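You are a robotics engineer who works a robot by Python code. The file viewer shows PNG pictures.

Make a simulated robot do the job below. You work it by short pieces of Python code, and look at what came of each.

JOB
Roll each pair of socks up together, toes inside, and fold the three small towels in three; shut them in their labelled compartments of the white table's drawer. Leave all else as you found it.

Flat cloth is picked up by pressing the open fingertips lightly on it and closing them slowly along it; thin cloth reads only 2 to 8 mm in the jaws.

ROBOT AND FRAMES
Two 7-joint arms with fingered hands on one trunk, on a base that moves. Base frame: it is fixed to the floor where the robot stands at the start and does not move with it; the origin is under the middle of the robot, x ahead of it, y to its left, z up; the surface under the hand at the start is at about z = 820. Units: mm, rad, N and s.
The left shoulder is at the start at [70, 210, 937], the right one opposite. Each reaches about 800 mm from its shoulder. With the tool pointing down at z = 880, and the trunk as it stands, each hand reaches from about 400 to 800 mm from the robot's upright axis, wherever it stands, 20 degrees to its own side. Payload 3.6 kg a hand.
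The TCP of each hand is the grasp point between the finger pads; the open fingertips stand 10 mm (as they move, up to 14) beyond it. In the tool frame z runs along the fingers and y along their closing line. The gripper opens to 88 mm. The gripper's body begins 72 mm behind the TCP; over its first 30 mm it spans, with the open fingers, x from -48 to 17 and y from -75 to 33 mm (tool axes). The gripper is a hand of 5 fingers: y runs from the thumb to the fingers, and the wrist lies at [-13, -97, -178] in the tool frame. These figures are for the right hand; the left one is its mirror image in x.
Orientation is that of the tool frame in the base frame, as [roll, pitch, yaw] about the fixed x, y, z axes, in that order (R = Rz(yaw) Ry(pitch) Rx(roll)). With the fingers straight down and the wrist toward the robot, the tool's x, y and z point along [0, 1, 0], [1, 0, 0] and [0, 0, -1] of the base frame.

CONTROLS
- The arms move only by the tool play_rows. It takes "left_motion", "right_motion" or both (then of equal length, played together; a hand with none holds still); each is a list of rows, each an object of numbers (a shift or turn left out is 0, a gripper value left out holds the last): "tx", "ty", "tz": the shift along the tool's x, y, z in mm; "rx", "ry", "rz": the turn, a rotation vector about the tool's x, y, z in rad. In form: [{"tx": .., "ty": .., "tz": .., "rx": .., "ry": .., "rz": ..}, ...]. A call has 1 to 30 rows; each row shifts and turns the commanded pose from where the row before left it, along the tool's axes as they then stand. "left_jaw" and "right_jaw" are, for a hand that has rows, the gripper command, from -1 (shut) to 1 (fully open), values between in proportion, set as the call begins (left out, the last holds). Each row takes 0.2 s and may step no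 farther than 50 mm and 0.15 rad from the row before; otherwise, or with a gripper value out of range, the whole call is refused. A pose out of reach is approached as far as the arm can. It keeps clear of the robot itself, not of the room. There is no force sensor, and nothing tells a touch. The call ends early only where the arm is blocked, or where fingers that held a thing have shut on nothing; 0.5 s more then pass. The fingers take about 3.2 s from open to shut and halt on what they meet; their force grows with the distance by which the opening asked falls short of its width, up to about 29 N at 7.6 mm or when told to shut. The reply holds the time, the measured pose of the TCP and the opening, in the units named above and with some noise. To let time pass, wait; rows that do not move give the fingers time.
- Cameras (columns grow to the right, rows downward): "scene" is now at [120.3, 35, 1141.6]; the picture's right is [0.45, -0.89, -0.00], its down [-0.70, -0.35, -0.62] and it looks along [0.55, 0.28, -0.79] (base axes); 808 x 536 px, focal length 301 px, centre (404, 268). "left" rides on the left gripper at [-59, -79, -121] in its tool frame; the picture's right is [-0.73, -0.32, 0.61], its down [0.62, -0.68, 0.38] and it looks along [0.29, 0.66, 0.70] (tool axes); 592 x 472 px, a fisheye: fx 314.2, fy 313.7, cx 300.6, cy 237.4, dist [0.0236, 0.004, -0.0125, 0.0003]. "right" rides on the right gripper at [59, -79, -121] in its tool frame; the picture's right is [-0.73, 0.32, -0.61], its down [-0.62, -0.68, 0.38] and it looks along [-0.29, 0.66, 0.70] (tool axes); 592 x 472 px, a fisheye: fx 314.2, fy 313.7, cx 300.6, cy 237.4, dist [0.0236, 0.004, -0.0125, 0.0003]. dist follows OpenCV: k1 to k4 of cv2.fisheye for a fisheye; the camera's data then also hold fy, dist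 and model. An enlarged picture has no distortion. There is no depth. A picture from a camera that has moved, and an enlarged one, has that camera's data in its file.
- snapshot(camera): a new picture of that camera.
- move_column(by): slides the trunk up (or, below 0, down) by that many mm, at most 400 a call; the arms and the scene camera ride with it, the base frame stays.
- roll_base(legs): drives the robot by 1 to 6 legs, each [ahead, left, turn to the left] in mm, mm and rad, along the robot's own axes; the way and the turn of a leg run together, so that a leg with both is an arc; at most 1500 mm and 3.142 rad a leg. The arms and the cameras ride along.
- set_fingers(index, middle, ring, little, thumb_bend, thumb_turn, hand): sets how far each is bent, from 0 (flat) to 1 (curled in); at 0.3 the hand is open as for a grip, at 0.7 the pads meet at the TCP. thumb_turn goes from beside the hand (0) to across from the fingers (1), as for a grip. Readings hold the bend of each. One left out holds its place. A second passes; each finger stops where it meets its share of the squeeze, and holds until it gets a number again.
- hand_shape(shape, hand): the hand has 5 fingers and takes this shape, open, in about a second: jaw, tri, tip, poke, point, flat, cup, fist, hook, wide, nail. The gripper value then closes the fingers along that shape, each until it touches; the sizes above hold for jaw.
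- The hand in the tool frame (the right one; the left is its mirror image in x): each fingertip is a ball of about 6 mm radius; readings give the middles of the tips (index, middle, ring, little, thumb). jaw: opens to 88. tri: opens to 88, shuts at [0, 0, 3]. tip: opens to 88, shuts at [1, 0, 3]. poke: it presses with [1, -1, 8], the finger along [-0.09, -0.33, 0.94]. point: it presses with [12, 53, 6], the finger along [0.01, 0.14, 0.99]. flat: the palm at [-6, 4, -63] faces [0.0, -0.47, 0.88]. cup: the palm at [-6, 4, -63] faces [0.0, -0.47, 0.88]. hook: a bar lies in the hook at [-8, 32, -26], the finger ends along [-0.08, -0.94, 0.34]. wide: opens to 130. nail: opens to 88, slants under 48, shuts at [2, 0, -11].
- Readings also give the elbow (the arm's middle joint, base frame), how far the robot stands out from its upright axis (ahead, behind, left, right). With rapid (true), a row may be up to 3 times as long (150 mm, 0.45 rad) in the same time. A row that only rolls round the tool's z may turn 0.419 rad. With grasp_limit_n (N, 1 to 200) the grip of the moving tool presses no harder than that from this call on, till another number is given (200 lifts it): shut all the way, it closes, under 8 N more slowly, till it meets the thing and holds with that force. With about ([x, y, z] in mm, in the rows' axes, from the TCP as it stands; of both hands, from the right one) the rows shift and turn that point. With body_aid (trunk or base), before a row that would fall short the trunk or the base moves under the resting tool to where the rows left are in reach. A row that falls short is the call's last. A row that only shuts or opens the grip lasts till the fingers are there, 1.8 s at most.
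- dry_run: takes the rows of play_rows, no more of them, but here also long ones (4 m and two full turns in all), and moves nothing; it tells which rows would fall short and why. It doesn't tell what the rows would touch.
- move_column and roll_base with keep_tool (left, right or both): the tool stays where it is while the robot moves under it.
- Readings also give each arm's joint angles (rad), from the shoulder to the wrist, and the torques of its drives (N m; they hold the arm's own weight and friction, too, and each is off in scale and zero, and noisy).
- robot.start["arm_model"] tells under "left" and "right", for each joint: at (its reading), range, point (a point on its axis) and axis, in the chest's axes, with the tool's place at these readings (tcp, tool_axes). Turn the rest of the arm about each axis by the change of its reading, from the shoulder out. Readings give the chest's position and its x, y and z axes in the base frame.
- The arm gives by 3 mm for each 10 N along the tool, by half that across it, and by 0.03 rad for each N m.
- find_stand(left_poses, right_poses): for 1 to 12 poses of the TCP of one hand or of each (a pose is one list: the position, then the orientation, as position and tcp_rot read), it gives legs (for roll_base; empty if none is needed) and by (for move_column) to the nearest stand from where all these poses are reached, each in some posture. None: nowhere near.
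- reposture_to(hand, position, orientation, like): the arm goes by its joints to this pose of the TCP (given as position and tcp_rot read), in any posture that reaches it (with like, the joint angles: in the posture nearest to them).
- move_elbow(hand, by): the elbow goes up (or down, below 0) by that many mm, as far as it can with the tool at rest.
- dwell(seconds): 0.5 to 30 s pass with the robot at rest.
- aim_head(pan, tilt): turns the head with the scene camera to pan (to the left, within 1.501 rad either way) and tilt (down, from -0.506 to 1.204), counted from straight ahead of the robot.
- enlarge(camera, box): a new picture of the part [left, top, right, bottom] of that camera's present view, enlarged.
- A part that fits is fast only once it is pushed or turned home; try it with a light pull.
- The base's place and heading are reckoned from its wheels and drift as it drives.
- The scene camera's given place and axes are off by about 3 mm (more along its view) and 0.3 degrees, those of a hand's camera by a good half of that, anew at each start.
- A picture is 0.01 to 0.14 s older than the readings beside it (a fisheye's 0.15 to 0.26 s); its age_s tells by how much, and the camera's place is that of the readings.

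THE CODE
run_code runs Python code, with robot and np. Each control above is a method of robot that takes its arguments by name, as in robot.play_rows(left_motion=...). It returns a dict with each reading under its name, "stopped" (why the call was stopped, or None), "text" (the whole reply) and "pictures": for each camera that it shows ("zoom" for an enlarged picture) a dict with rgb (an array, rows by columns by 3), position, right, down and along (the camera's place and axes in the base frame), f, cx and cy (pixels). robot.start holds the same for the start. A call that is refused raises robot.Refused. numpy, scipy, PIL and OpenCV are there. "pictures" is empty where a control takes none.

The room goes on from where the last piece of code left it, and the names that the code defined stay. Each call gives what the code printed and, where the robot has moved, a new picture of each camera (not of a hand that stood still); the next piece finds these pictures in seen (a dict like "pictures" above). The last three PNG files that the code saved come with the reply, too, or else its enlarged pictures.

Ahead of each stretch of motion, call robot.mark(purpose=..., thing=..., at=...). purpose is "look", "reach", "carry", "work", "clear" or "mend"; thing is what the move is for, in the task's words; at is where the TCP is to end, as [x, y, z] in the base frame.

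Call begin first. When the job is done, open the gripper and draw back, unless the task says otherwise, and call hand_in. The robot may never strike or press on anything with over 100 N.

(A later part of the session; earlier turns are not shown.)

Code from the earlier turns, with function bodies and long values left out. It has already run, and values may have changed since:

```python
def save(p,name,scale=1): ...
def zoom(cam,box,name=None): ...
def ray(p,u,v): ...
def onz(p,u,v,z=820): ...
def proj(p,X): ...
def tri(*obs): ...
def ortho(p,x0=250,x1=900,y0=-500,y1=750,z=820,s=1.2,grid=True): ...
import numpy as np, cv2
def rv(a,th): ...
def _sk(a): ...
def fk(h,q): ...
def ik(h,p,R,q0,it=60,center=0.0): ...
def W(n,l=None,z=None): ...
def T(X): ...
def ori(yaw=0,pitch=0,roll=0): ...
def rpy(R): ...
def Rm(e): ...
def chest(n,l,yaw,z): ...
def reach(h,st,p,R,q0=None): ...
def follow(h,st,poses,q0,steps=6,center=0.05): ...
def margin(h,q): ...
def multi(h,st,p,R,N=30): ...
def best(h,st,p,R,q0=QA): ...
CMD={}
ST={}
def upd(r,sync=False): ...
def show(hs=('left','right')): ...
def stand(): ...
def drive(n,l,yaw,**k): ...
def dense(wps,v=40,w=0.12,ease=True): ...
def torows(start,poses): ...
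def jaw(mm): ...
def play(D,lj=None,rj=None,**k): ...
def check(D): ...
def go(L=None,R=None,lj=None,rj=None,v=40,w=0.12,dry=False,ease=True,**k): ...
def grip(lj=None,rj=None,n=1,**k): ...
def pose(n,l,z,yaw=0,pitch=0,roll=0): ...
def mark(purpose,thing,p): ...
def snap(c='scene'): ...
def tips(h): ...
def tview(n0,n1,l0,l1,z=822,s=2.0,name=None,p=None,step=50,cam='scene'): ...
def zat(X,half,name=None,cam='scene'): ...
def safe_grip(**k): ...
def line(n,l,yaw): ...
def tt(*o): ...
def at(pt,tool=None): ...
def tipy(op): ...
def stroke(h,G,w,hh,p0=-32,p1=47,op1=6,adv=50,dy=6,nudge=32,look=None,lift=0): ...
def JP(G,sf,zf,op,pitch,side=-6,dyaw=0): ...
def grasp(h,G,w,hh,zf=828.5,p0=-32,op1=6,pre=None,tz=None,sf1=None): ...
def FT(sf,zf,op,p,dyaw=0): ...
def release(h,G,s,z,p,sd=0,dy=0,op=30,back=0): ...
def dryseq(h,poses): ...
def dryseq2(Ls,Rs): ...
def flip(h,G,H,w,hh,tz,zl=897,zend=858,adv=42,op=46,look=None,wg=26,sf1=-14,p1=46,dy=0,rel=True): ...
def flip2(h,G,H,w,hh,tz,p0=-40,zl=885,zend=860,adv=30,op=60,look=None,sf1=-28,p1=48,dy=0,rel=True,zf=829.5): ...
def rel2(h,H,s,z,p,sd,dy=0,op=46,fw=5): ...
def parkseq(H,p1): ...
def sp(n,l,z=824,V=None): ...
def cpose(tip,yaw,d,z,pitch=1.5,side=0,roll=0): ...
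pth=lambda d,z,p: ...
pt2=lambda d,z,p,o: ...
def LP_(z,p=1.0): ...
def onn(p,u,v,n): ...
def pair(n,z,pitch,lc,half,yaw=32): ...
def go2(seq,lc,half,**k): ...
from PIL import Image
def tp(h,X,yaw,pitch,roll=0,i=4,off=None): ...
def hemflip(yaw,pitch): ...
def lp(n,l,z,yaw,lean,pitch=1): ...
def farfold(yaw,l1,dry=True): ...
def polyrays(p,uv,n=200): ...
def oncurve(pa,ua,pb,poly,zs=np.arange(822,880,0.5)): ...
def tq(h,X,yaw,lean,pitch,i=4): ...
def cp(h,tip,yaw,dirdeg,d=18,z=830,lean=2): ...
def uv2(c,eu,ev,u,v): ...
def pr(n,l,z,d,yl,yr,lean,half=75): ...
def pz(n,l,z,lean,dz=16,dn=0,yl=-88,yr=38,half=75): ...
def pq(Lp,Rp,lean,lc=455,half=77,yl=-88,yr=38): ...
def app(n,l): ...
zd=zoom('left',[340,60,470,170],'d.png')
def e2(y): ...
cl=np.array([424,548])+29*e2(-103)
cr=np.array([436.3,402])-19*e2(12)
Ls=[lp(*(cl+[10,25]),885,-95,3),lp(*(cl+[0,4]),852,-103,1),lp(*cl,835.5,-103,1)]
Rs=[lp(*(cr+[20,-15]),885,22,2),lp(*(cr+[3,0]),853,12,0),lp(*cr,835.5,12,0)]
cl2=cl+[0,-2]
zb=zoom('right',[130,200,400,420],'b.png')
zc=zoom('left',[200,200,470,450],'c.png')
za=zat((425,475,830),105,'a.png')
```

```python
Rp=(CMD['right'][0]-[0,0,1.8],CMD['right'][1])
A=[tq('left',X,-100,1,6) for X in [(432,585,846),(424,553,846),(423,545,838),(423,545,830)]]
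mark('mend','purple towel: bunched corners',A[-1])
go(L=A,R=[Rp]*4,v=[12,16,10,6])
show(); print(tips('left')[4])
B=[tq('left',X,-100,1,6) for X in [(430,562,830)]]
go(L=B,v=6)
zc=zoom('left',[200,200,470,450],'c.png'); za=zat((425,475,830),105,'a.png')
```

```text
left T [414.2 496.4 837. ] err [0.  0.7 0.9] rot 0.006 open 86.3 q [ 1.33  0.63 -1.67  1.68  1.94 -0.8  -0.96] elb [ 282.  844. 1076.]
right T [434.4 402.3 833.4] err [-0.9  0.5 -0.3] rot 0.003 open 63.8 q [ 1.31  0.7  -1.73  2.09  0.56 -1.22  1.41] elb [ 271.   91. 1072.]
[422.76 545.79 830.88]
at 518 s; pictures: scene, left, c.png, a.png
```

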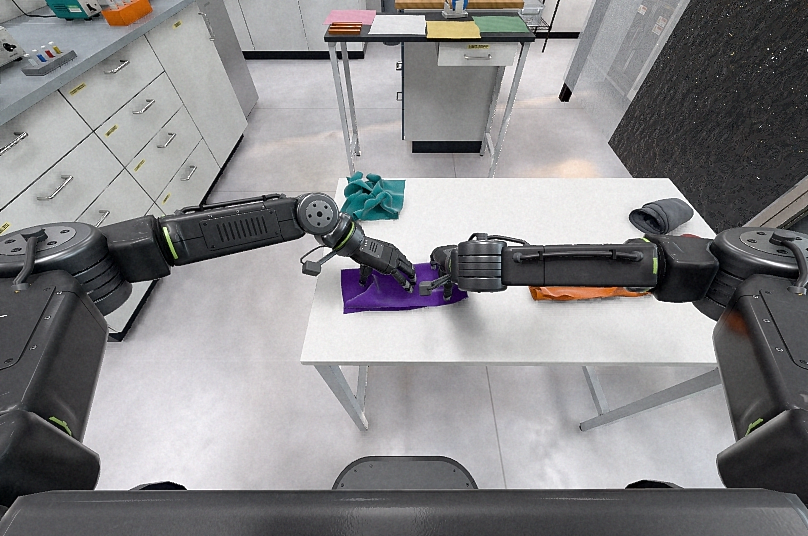

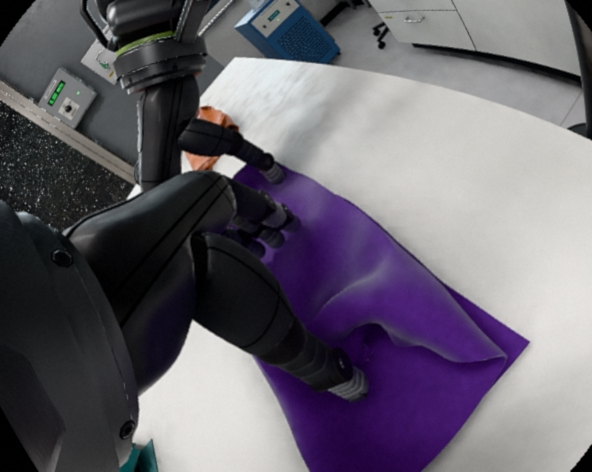

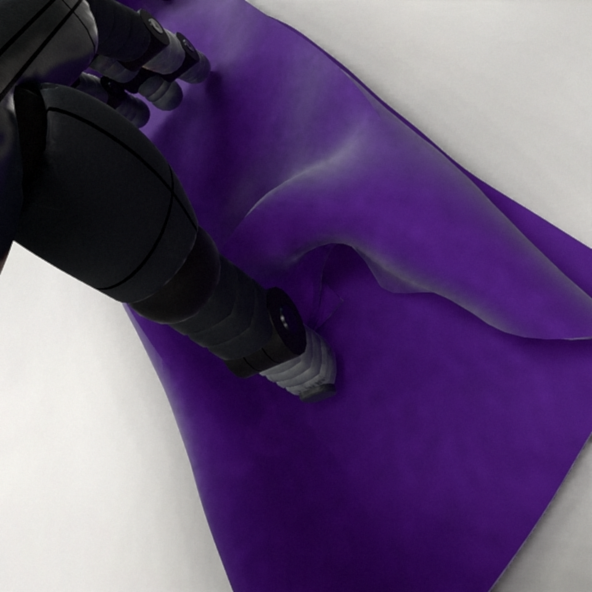

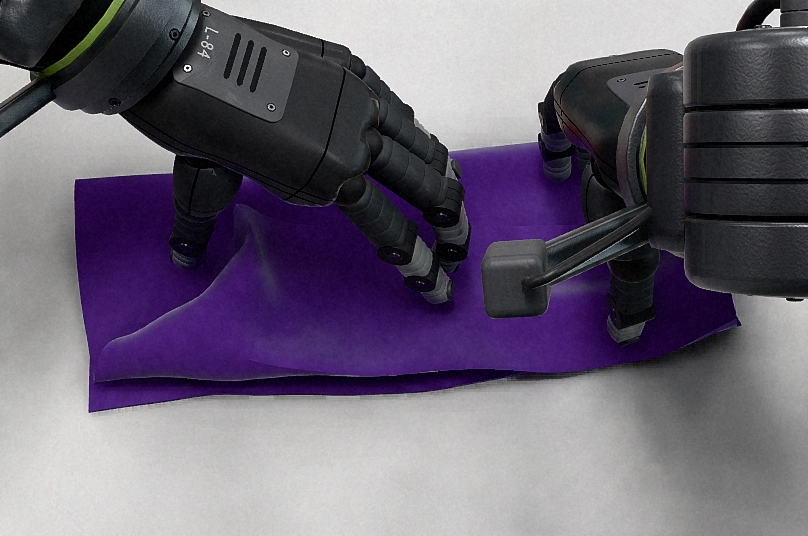

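```python
def enh(p,name,lo=1,hi=99):
    im=p['rgb'].astype(float); g=im[...,2]*0.6+im[...,0]*0.4
    m=(im[...,2]>im[...,1]*1.6)&(im[...,2]>25)
    a,b=np.percentile(g[m],[lo,hi]); o=np.clip((g-a*0.7)/(b-a*0.7),0,1)**0.8
    Image.fromarray((o*255).astype(np.uint8)).save(name)
print(T(onz(zc,343,298,827)))
z5=zoom('left',[290,290,420,410],'c.png'); enh(z5,'c.png')
z6=zat((428,555,830),45,'a.png'); enh(z6,'a.png')
```

```text
[414.39 553.18 827.  ]
at 518 s; pictures: c.png, a.png
```

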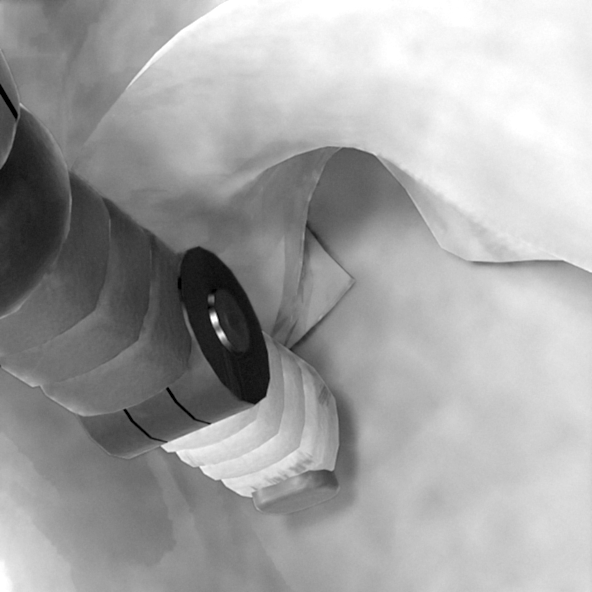

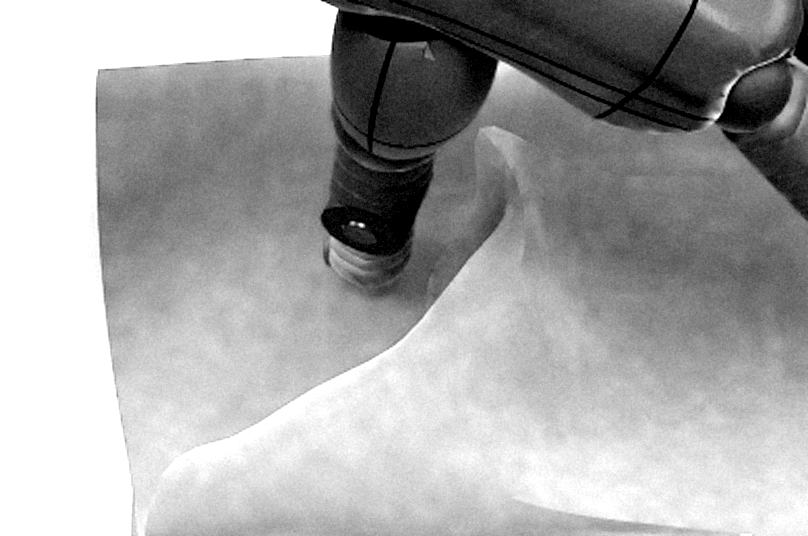

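```python
for uv,z in [((275,340),828),((308,228),828),((353,280),827),((440,245),833),((470,262),830),((340,148),845),((340,148),840)]: print(uv,T(onz(z5,*uv,z)).round(1))
print(tt((z5,340,148),(z6,440,290)), tt((z5,470,262),(z6,395,348)))
Xs=[(428,572,846),(406,572,843),(407,562,834),(417,551,834),(430,539,835),(440,549,842),(455,574,843),(467,597,841),(476,612,842)]
offL=[0.2,-27.5,2.5]
A=[tp('left',X,y,p,off=offL) for X,y,p in zip(Xs,[-70,-35]+[-25]*7,[14,26]+[28]*7)]
go(L=A,v=[14,14,8,8,8,8,10,10,10],dry=True)
```

```text
(275, 340) [425.3 553.1 828. ]
(308, 228) [415.4 546.7 828. ]
(353, 280) [414.9 553.6 827. ]
(440, 245) [404.  559.8 833. ]
(470, 262) [403.4 561.5 830. ]
(340, 148) [403.1 552.5 845. ]
(340, 148) [404.3 549.6 840. ]
(array([407.7, 549.3, 846.2]), [5.5, 5.5]) (array([407.4, 558.3, 830.8]), [5.1, 5.1])
26 rows ok
at 518 s; pictures: scene
```

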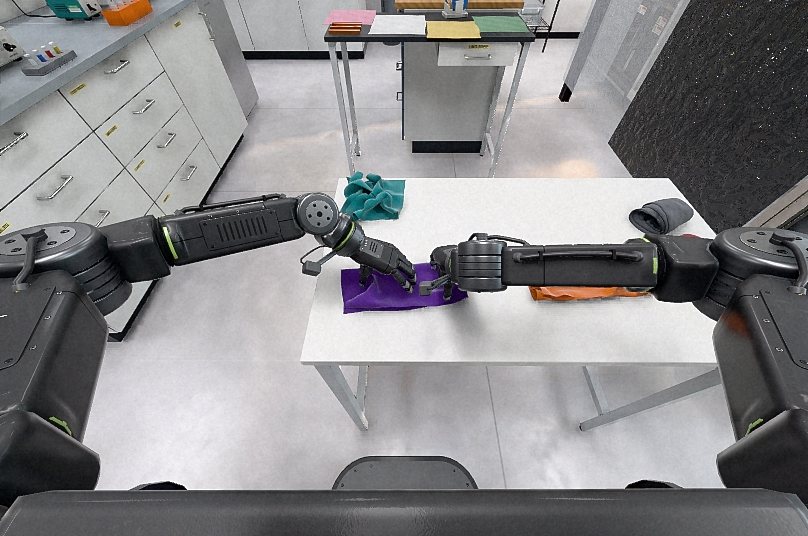

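```python
Xs=[(428,572,850),(420,580,848),(418,572,836),(416,556,834.5),(417,541,835.5)]
A=[tp('left',X,y,p,off=offL) for X,y,p in zip(Xs,[-90,-65,-55,-55,-52],[12,24,28,28,28])]
mark('mend','purple towel: tucked corner',A[-1])
go(L=A[:2],v=[8,6],w=0.09,lj=42)
safe_grip(lj=42,n=1) if abs(ST['left_opening']-42)>4 else None
go(L=A[2:],v=[8,8,8])
print(tips('left')[4])
z5=zoom('left',[240,230,440,420],'c.png'); enh(z5,'c.png')
z6=zat((428,555,830),55,'a.png'); enh(z6,'a.png')
```

```text
[416.01 540.84 835.53]
at 524 s; pictures: scene, left, c.png, a.png
```

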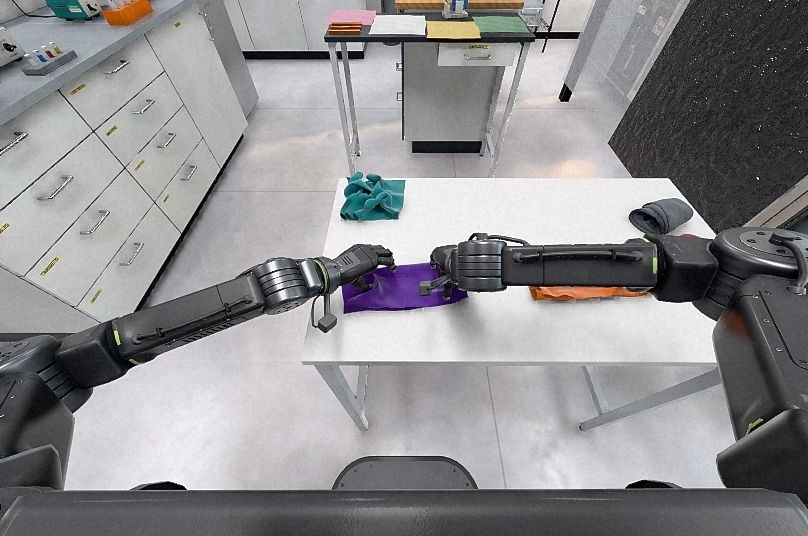

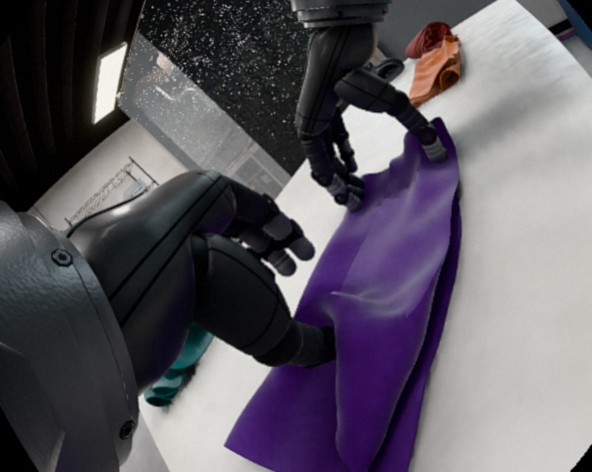

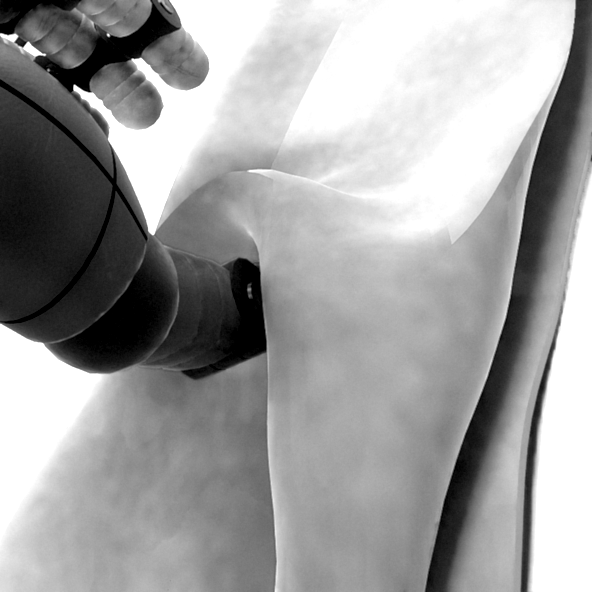

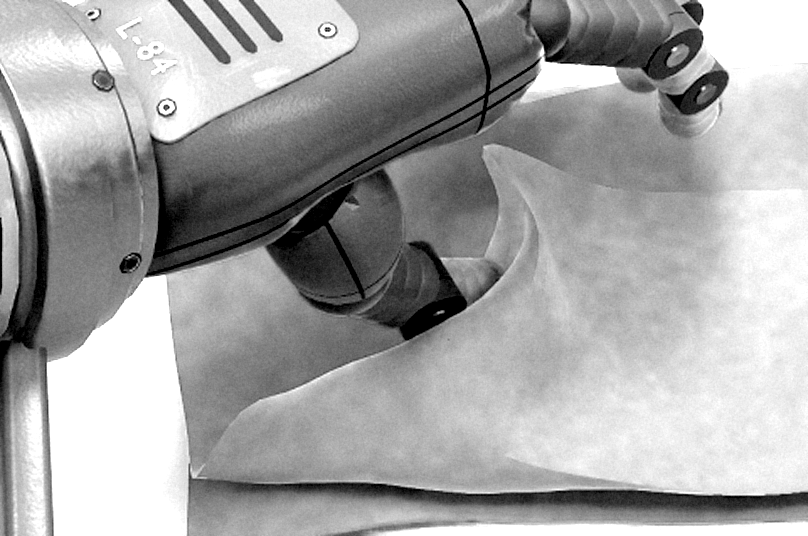

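```python
Xs=[(413,527,835.5),(424,526,840)]
A=[tp('left',X,-50,30,off=offL) for X in Xs]
go(L=A,v=7)
z5=zoom('left',[240,230,440,420],'c.png'); enh(z5,'c.png')
z6=zat((428,555,830),55,'a.png'); enh(z6,'a.png')
z7=zoom('right',[0,30,170,170],'b.png'); enh(z7,'b.png')
```

```text
at 525 s; pictures: scene, left, c.png, a.png, b.png
```

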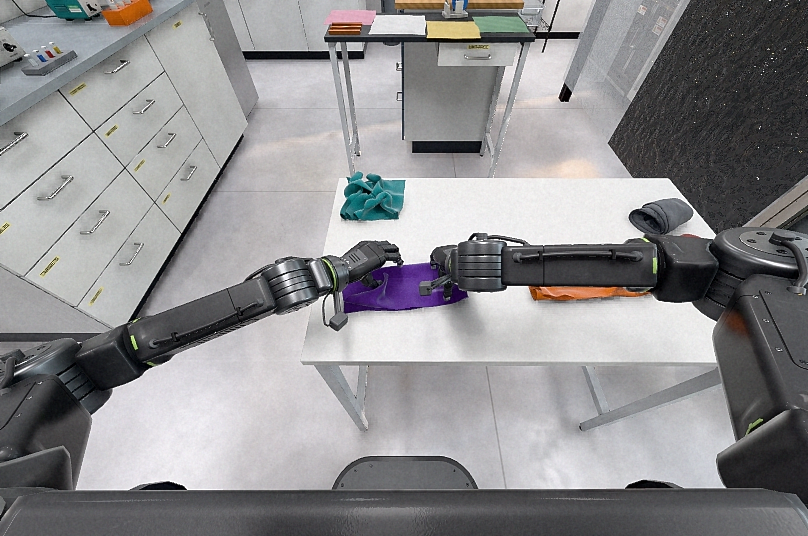

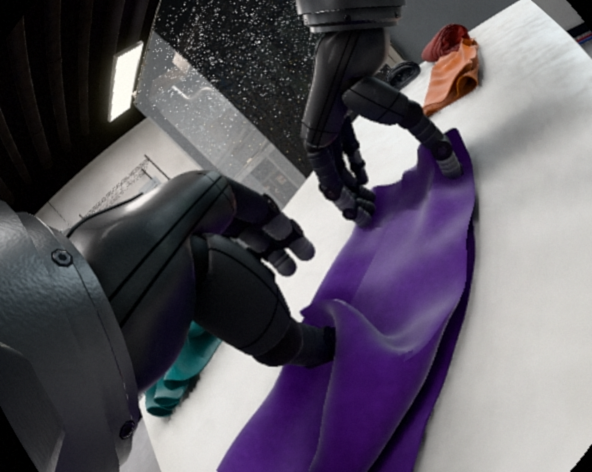

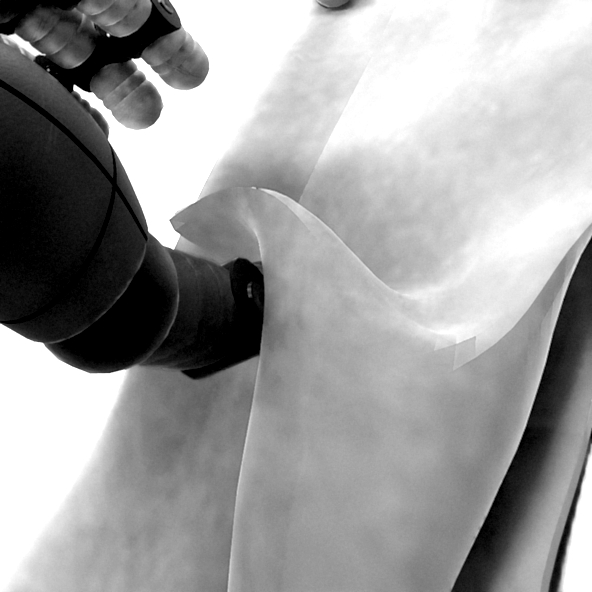

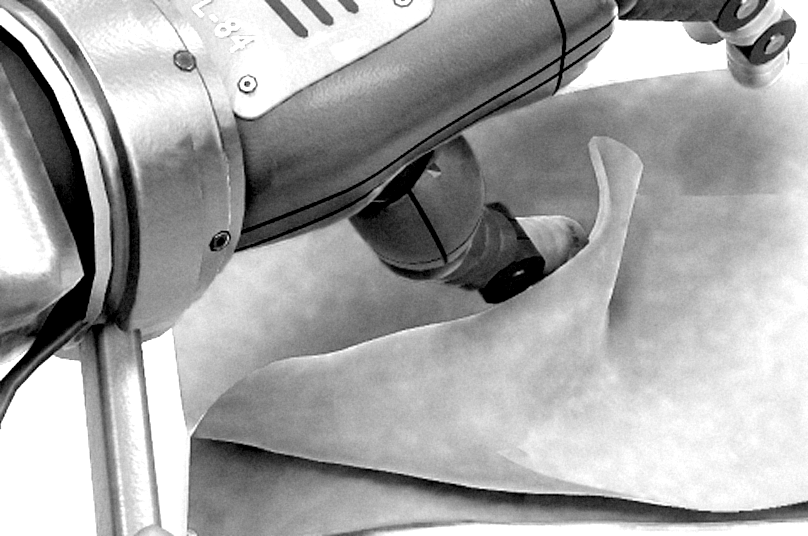

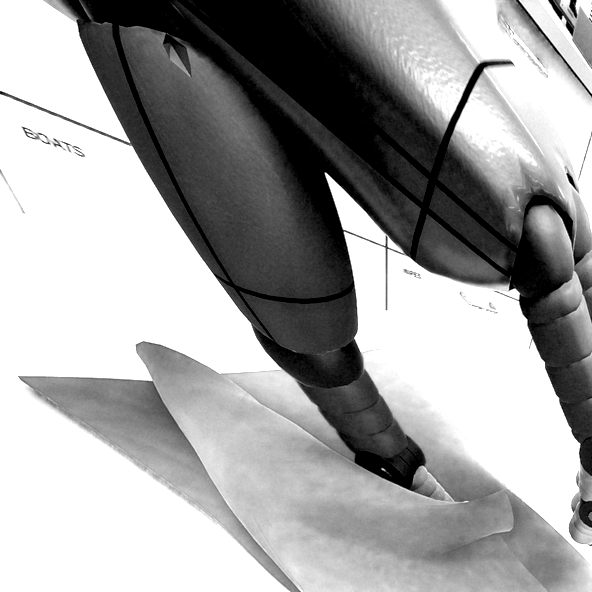

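```python
A=[tp('left',(430,550,842),-50,30,off=offL),tp('left',(445,580,870),-60,20,off=offL),lp(500,585,925,-80,0)]
B=[(CMD['right'][0]+[0,0,1],CMD['right'][1]),lp(440,398,865,20,2),lp(490,385,925,70,0)]
mark('mend','purple towel: tucked corner',B[-1])
go(L=A,R=B,v=[12,20,28],rj=42)
za=zat((425,475,830),105,'a.png'); enh(za,'a.png')
tv=tview(300,580,300,680,s=2.1,name='t.png',step=25)
```

```text
STOPPED: stopped in row 5 (right hand): the held thing left the tool; the commanded pose is now the measured one
STOPPED: stopped in row 5 (right hand): the held thing left the tool; the commanded pose is now the measured one
t: 526.9
left_position: [582.7, 418.8, 877.0]
left_tcp_rot: [2.765, -0.002, 0.292]
left_opening: 41.8
left_shape: jaw
left_bend: [0.51, 0.51, 0.5, 0.51, 0.51, 1.0]
left_fingertips: [[-4.8, 26.6, 3.3], [9.1, 26.7, 3.8], [23.0, 27.6, 1.3], [36.2, 28.6, -9.4], [0.0, -28.3, 2.7]]
left_joint angles: [1.234, 0.967, -1.6, 1.969, 1.223, -0.342, 0.049]
left_joint torques: [11.94, 0.99, 5.58, 0.37, 0.02, 0.
Traceback (most recent call last):
  File "code158", line 4, in <module>
    go(L=A,R=B,v=[12,20,28],rj=42)
    ~~^^^^^^^^^^^^^^^^^^^^^^^^^^^^
RuntimeError: stopped
at 527 s; pictures: scene, right, left
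```

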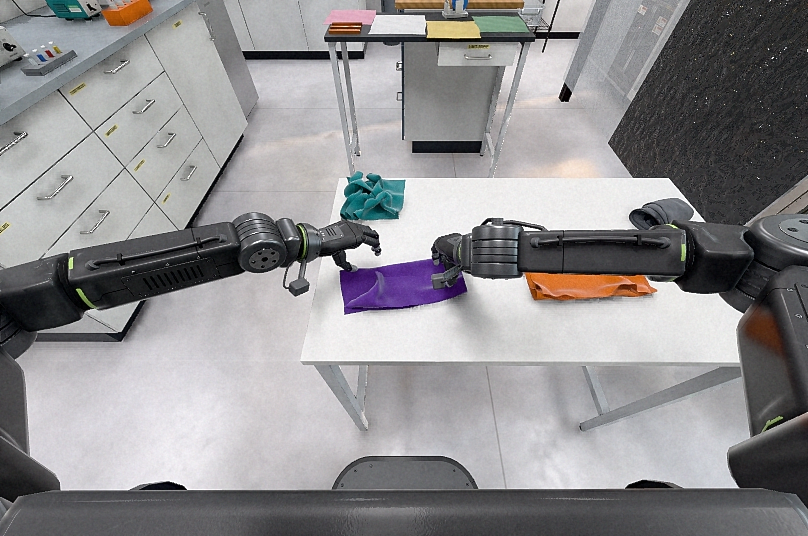

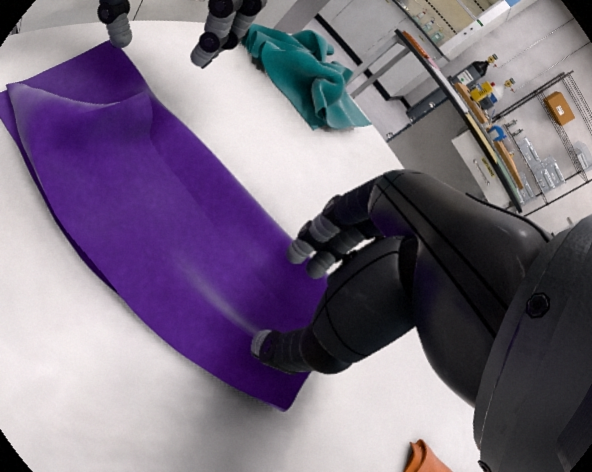

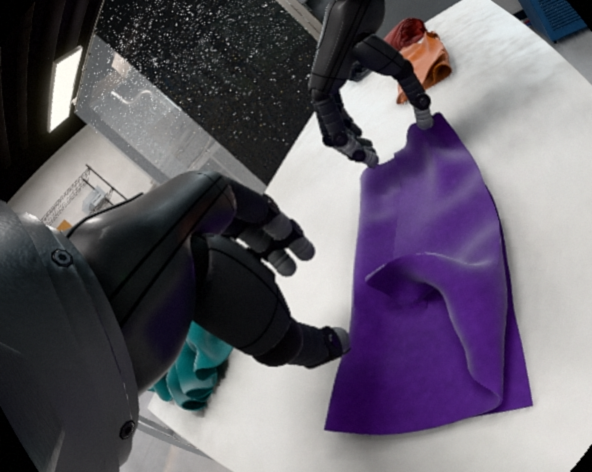

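```python
z5=zoom('left',[340,220,540,430],'c.png'); enh(z5,'c.png')
z6=zat((425,540,830),65,'a.png'); enh(z6,'a.png')
z7=zoom('right',[0,40,200,220],'b.png'); enh(z7,'b.png')
```

```text
at 527 s; pictures: c.png, a.png, b.png
```

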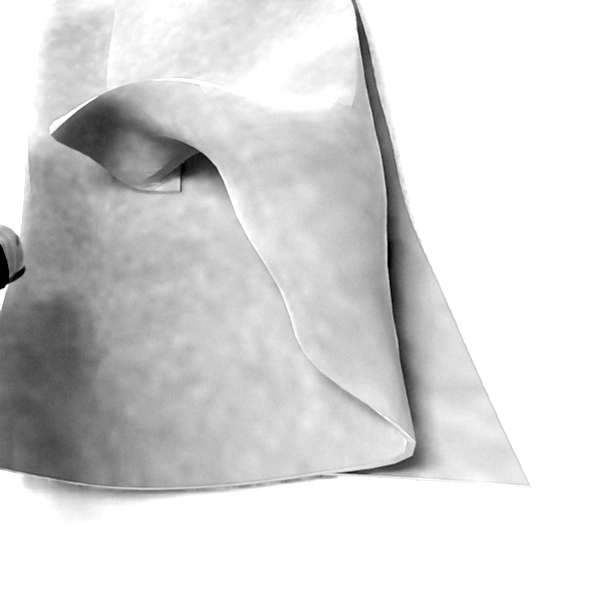

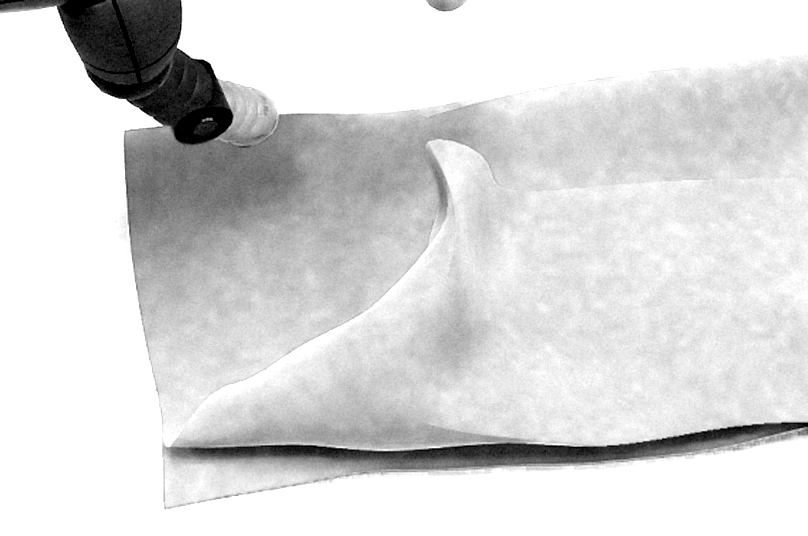

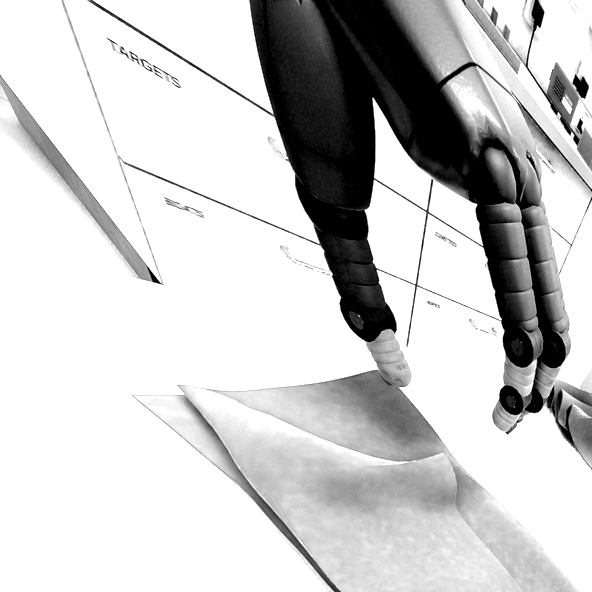

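```python
z8=zoom('left',[350,100,480,210],'c.png')
z9=zoom('right',[170,250,370,420],'b.png')
z10=zat((440,380,830),65,'a.png')
print(tt((z5,50,132),(z6,430,145),(z7,447,455)))
print(tips('right').round(1))
```

```text
(array([442.5, 534.8, 856.9]), [0.7, 0.6, 0.8])
[[461.8 412.7 856.3]
 [466.8 398.8 856.3]
 [471.  386.3 859.7]
 [476.4 373.6 870.9]
 [412.1 389.8 856.1]]
at 527 s; pictures: c.png, b.png, a.png
```

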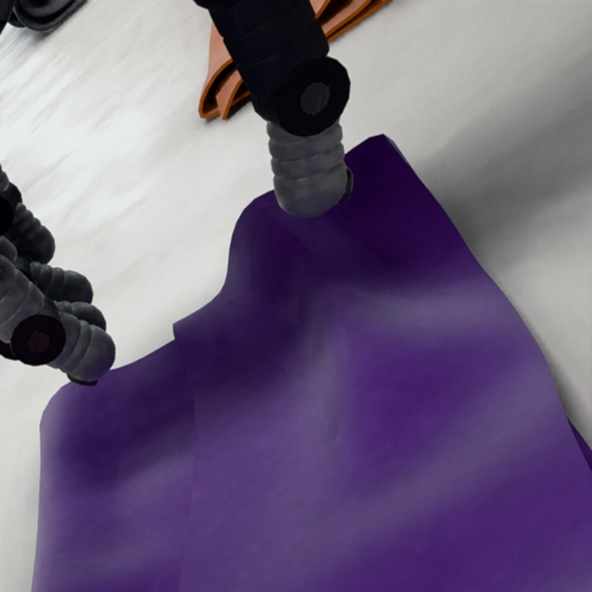

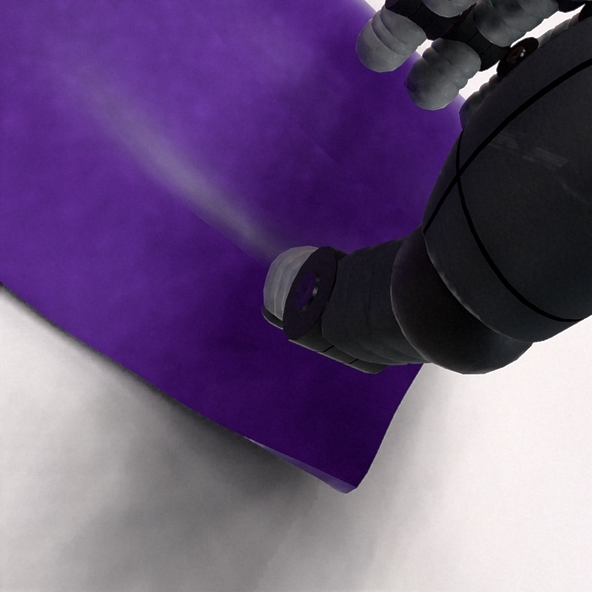

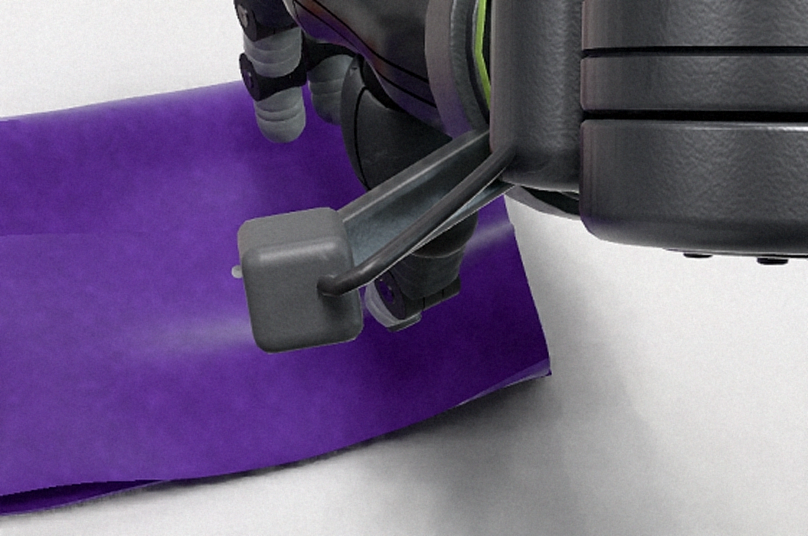

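```python
Ls=[lp(436,538,872,-82,3,6),lp(432,531,843,-85,2)]
Rs=[lp(436,378,866,20,1),lp(433,370,840,18,1)]
mark('mend','purple towel: unfold to refold',Rs[-1])
go(L=Ls,R=Rs,v=[14,10])
safe_grip(lj=0,rj=0,n=4,grasp_limit_n=4)
print(np.array(ST['left_fingertips']).round(1)[[0,1,4]],np.array(ST['right_fingertips']).round(1)[[0,1,4]])
try: go(L=lp(445,531,875,-85,3),R=lp(446,372,872,20,2),v=14)
except RuntimeError as e: print(e)
print(np.array(ST['left_fingertips']).round(1)[[0,1,4]],np.array(ST['right_fingertips']).round(1)[[0,1,4]])
```

```text
[[-5.9  2.3  3.6]
 [ 9.8  1.   4.5]
 [ 1.1 -9.8  3.4]] [[ 4.5  2.5  3.7]
 [-9.3  0.7  4.5]
 [ 0.2 -8.7  3.6]]
[[-5.9  2.3  3.6]
 [ 9.8  1.   4.5]
 [ 1.3 -8.6  4.1]] [[ 4.5  2.5  3.7]
 [-9.3  0.7  4.5]
 [ 0.2 -8.7  3.6]]
at 535 s; pictures: scene, right, left
```

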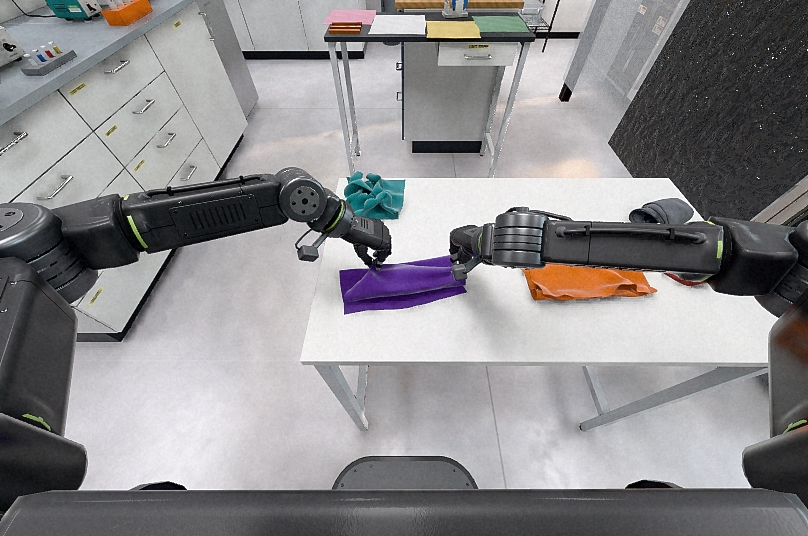

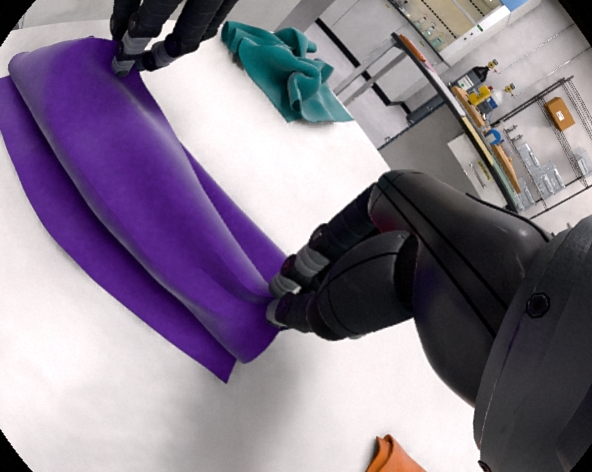

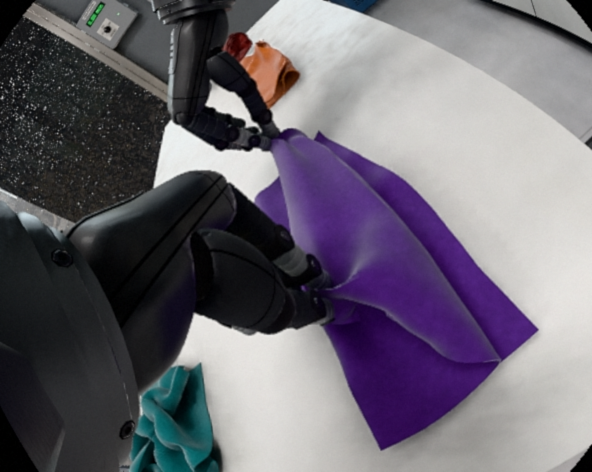

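```python
Ls=[lp(490,528,935,-85,8),lp(550,525,920,-85,6),lp(580,523,868,-85,3)]
Rs=[lp(495,372,930,28,8),lp(560,369,915,34,6),lp(597,367,865,36,3)]
mark('mend','purple towel: unfold to refold',Rs[-1])
go(L=Ls,R=Rs,v=22)
safe_grip(lj=46,rj=46,n=2)
Ls=[lp(570,530,905,-85,3),lp(470,565,910,-82,2)]
Rs=[lp(585,362,905,45,3),lp(490,375,910,78,2)]
mark('reach','purple towel: near corners',Rs[-1])
go(L=Ls,R=Rs,v=[20,28])
tv=tview(320,680,300,680,s=2.1,name='t.png',step=25)
```

```text
at 542 s; pictures: scene, right, left, t.png
```

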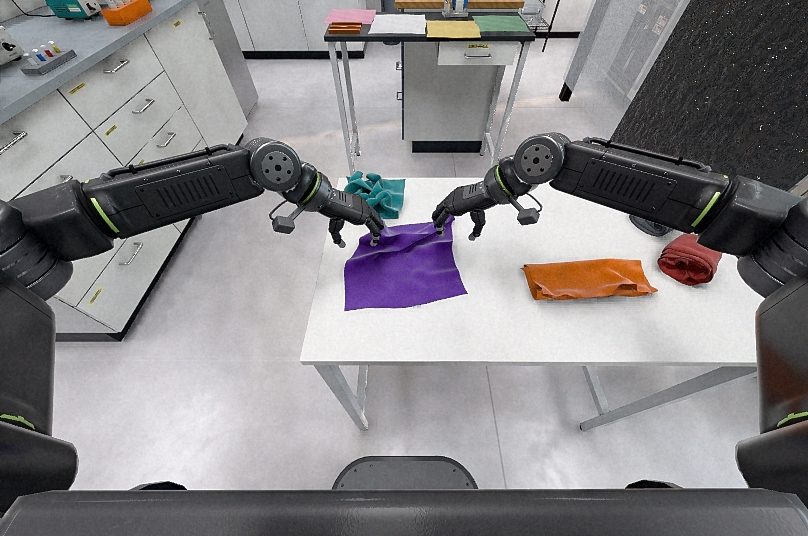

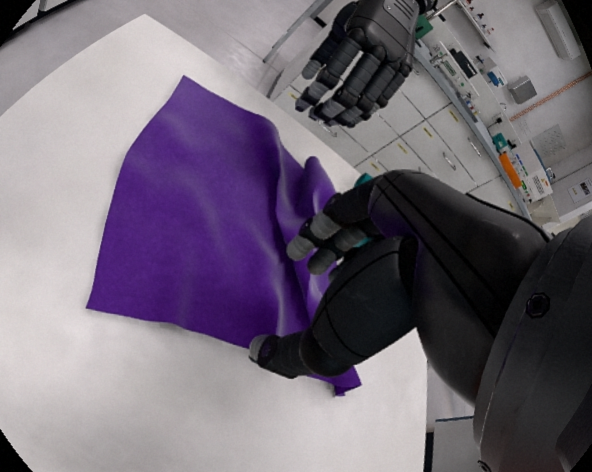

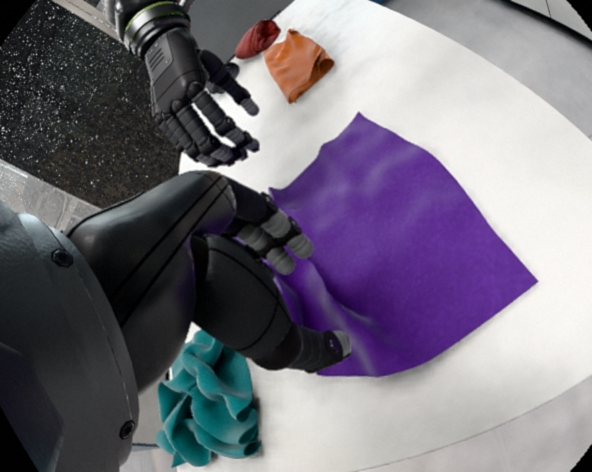

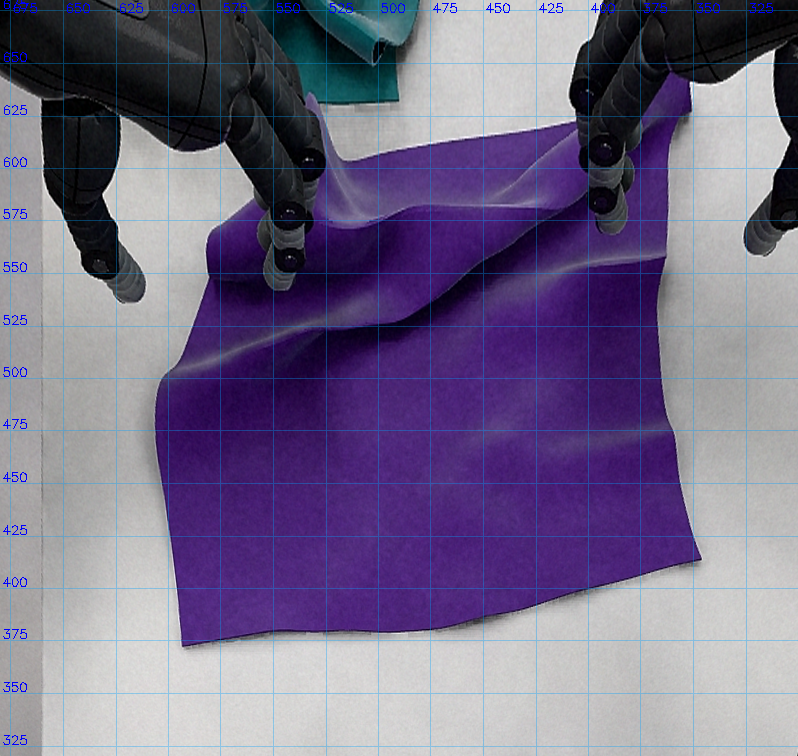

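```python
NR=T(onz(seen['right'],87,308,822)); NL=T(onz(seen['left'],537,281,822)); print(NR,NL)
NR=(NR[:2]+[411,347])/2; NL=(NL[:2]+[370,593])/2
def sidepinch(h,c,eu,ev,yaw,u=13,v=14,op=42):
    th=np.array(c[:2])+u*e2(eu)+v*e2(ev); return th+(op/2+6.7)*e2(yaw)
cR=sidepinch('right',NR,105,14,96); cL=sidepinch('left',NL,-82,7,-76); print(cR,cL)
Ls=[lp(*cL,862,-76,1),lp(*cL,830,-76,1)]; Rs=[lp(*cR,862,96,1),lp(*cR,830,96,1)]
go(L=Ls,R=Rs,v=[25,10],dry=True)
mark('reach','purple towel: near corners',Rs[-1])
go(L=Ls[:1],R=Rs[:1],v=25,lj=42,rj=42)
zb=zoom('right',[130,200,400,440],'b.png'); zc=zoom('left',[200,200,470,440],'c.png')
print(tips('left').round(1),tips('right').round(1))
```

```text
[407.04 349.77 822.  ] [368.85 591.24 822.  ]
[416.35 391.88] [391.83 554.07]
8 rows ok
[[393.2 526.8 860.7]
 [408.6 530.  860.3]
 [420.9 532.6 863.4]
 [432.8 534.3 874.4]
 [385.4 579.9 860. ]] [[408.5 418.3 859.5]
 [423.3 419.7 860. ]
 [436.4 421.  863.2]
 [449.  423.9 873.6]
 [418.8 364.7 859.5]]
at 543 s; pictures: scene, right, left, b.png, c.png
```

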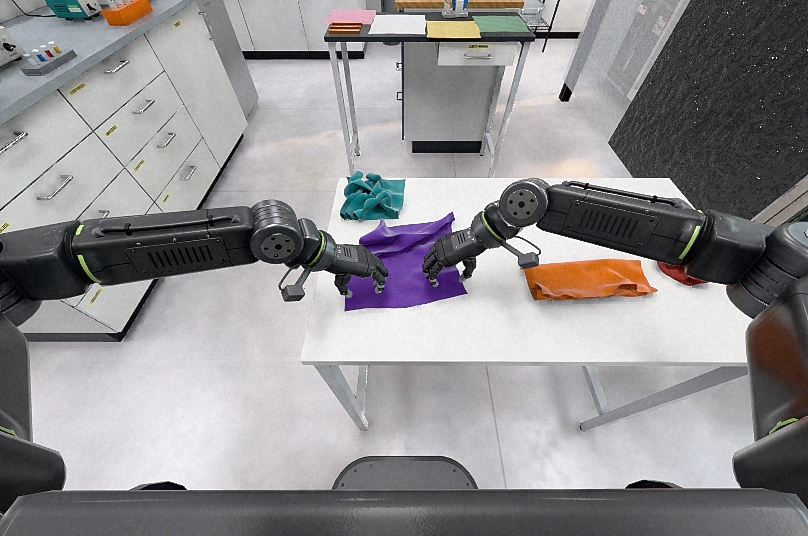

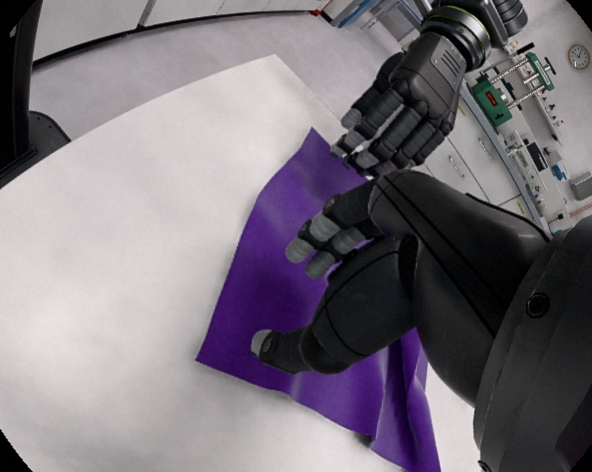

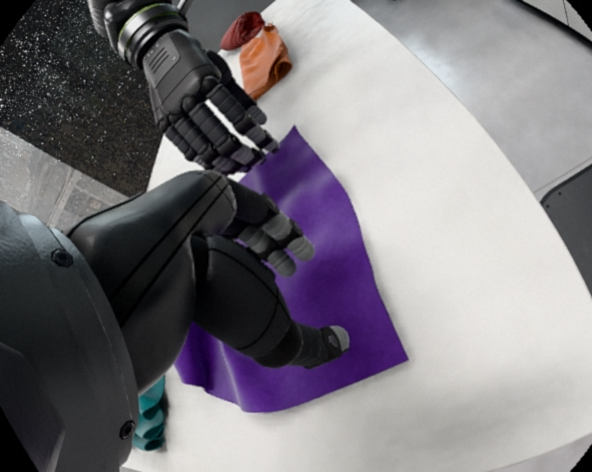

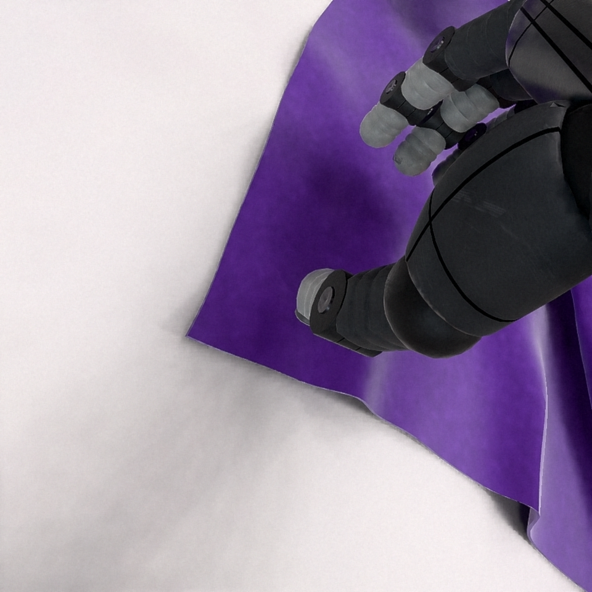

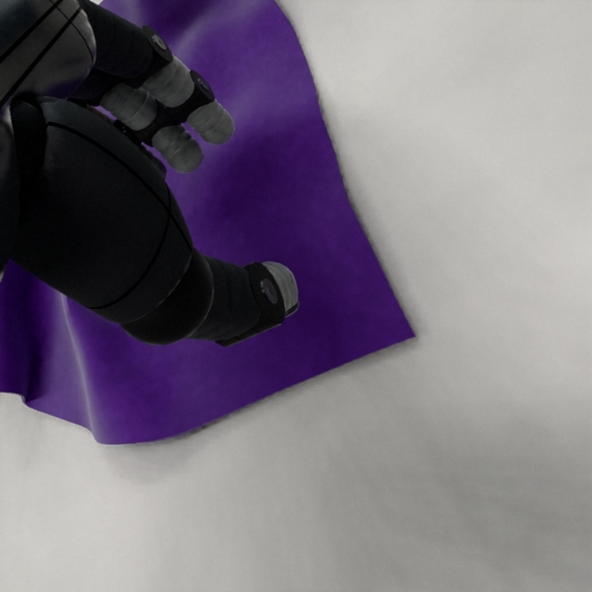

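```python
NR=T(onz(zb,188,335,822))[:2]; NL=T(onz(zc,415,336,822))[:2]; print(NR,NL,T(onz(zb,258,165,822)),T(onz(zc,340,175,822)))
cR=sidepinch('right',NR,105,14,96,12,14); cL=sidepinch('left',NL,-82,7,-76,12,14); print(cR,cL)
go(L=lp(*cL,830,-76,1),R=lp(*cR,830,96,1),v=10)
L2=lp(*(cL+9*e2(-78)),830,-76,1); R2=lp(*(cR+9*e2(98)),830,96,1)
try: go(L=[L2,L2],R=[R2,R2],v=1.3,lj=0,rj=0,ease=False,grasp_limit_n=4)
except RuntimeError as e: print(e)
print(np.array(ST['left_fingertips']).round(1)[[0,1,4]],np.array(ST['right_fingertips']).round(1)[[0,1,4]])
show()
zb=zoom('right',[130,200,400,420],'b.png'); zc=zoom('left',[200,200,470,420],'c.png')
```

```text
[406.77 350.05] [367.04 591.38] [392.71 403.75 822.  ] [374.2  538.71 822.  ]
[414.36 392.58] [389.3  554.33]
[[ -5.2   1.    2.7]
 [  9.    2.2   4.8]
 [ -0.2 -10.6   4.9]] [[ 5.9  1.8  3.1]
 [-9.9  4.6  4.2]
 [ 0.2 -8.1  2.8]]
left T [391.5 544.9 832. ] err [ 0.3 -0.7  2. ] rot 0.007 open 0.0 q [ 1.36  0.84 -1.76  1.99  1.41 -0.65 -0.21] elb [ 246.  896. 1089.]
right T [414.2 401.2 831.5] err [ 1.1 -0.3  1.5] rot 0.003 open 0.0 q [ 1.31  0.76 -1.65  1.75  1.84 -0.85 -0.89] elb [ 261.   76. 1078.]
at 548 s; pictures: scene, right, left, b.png, c.png
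```

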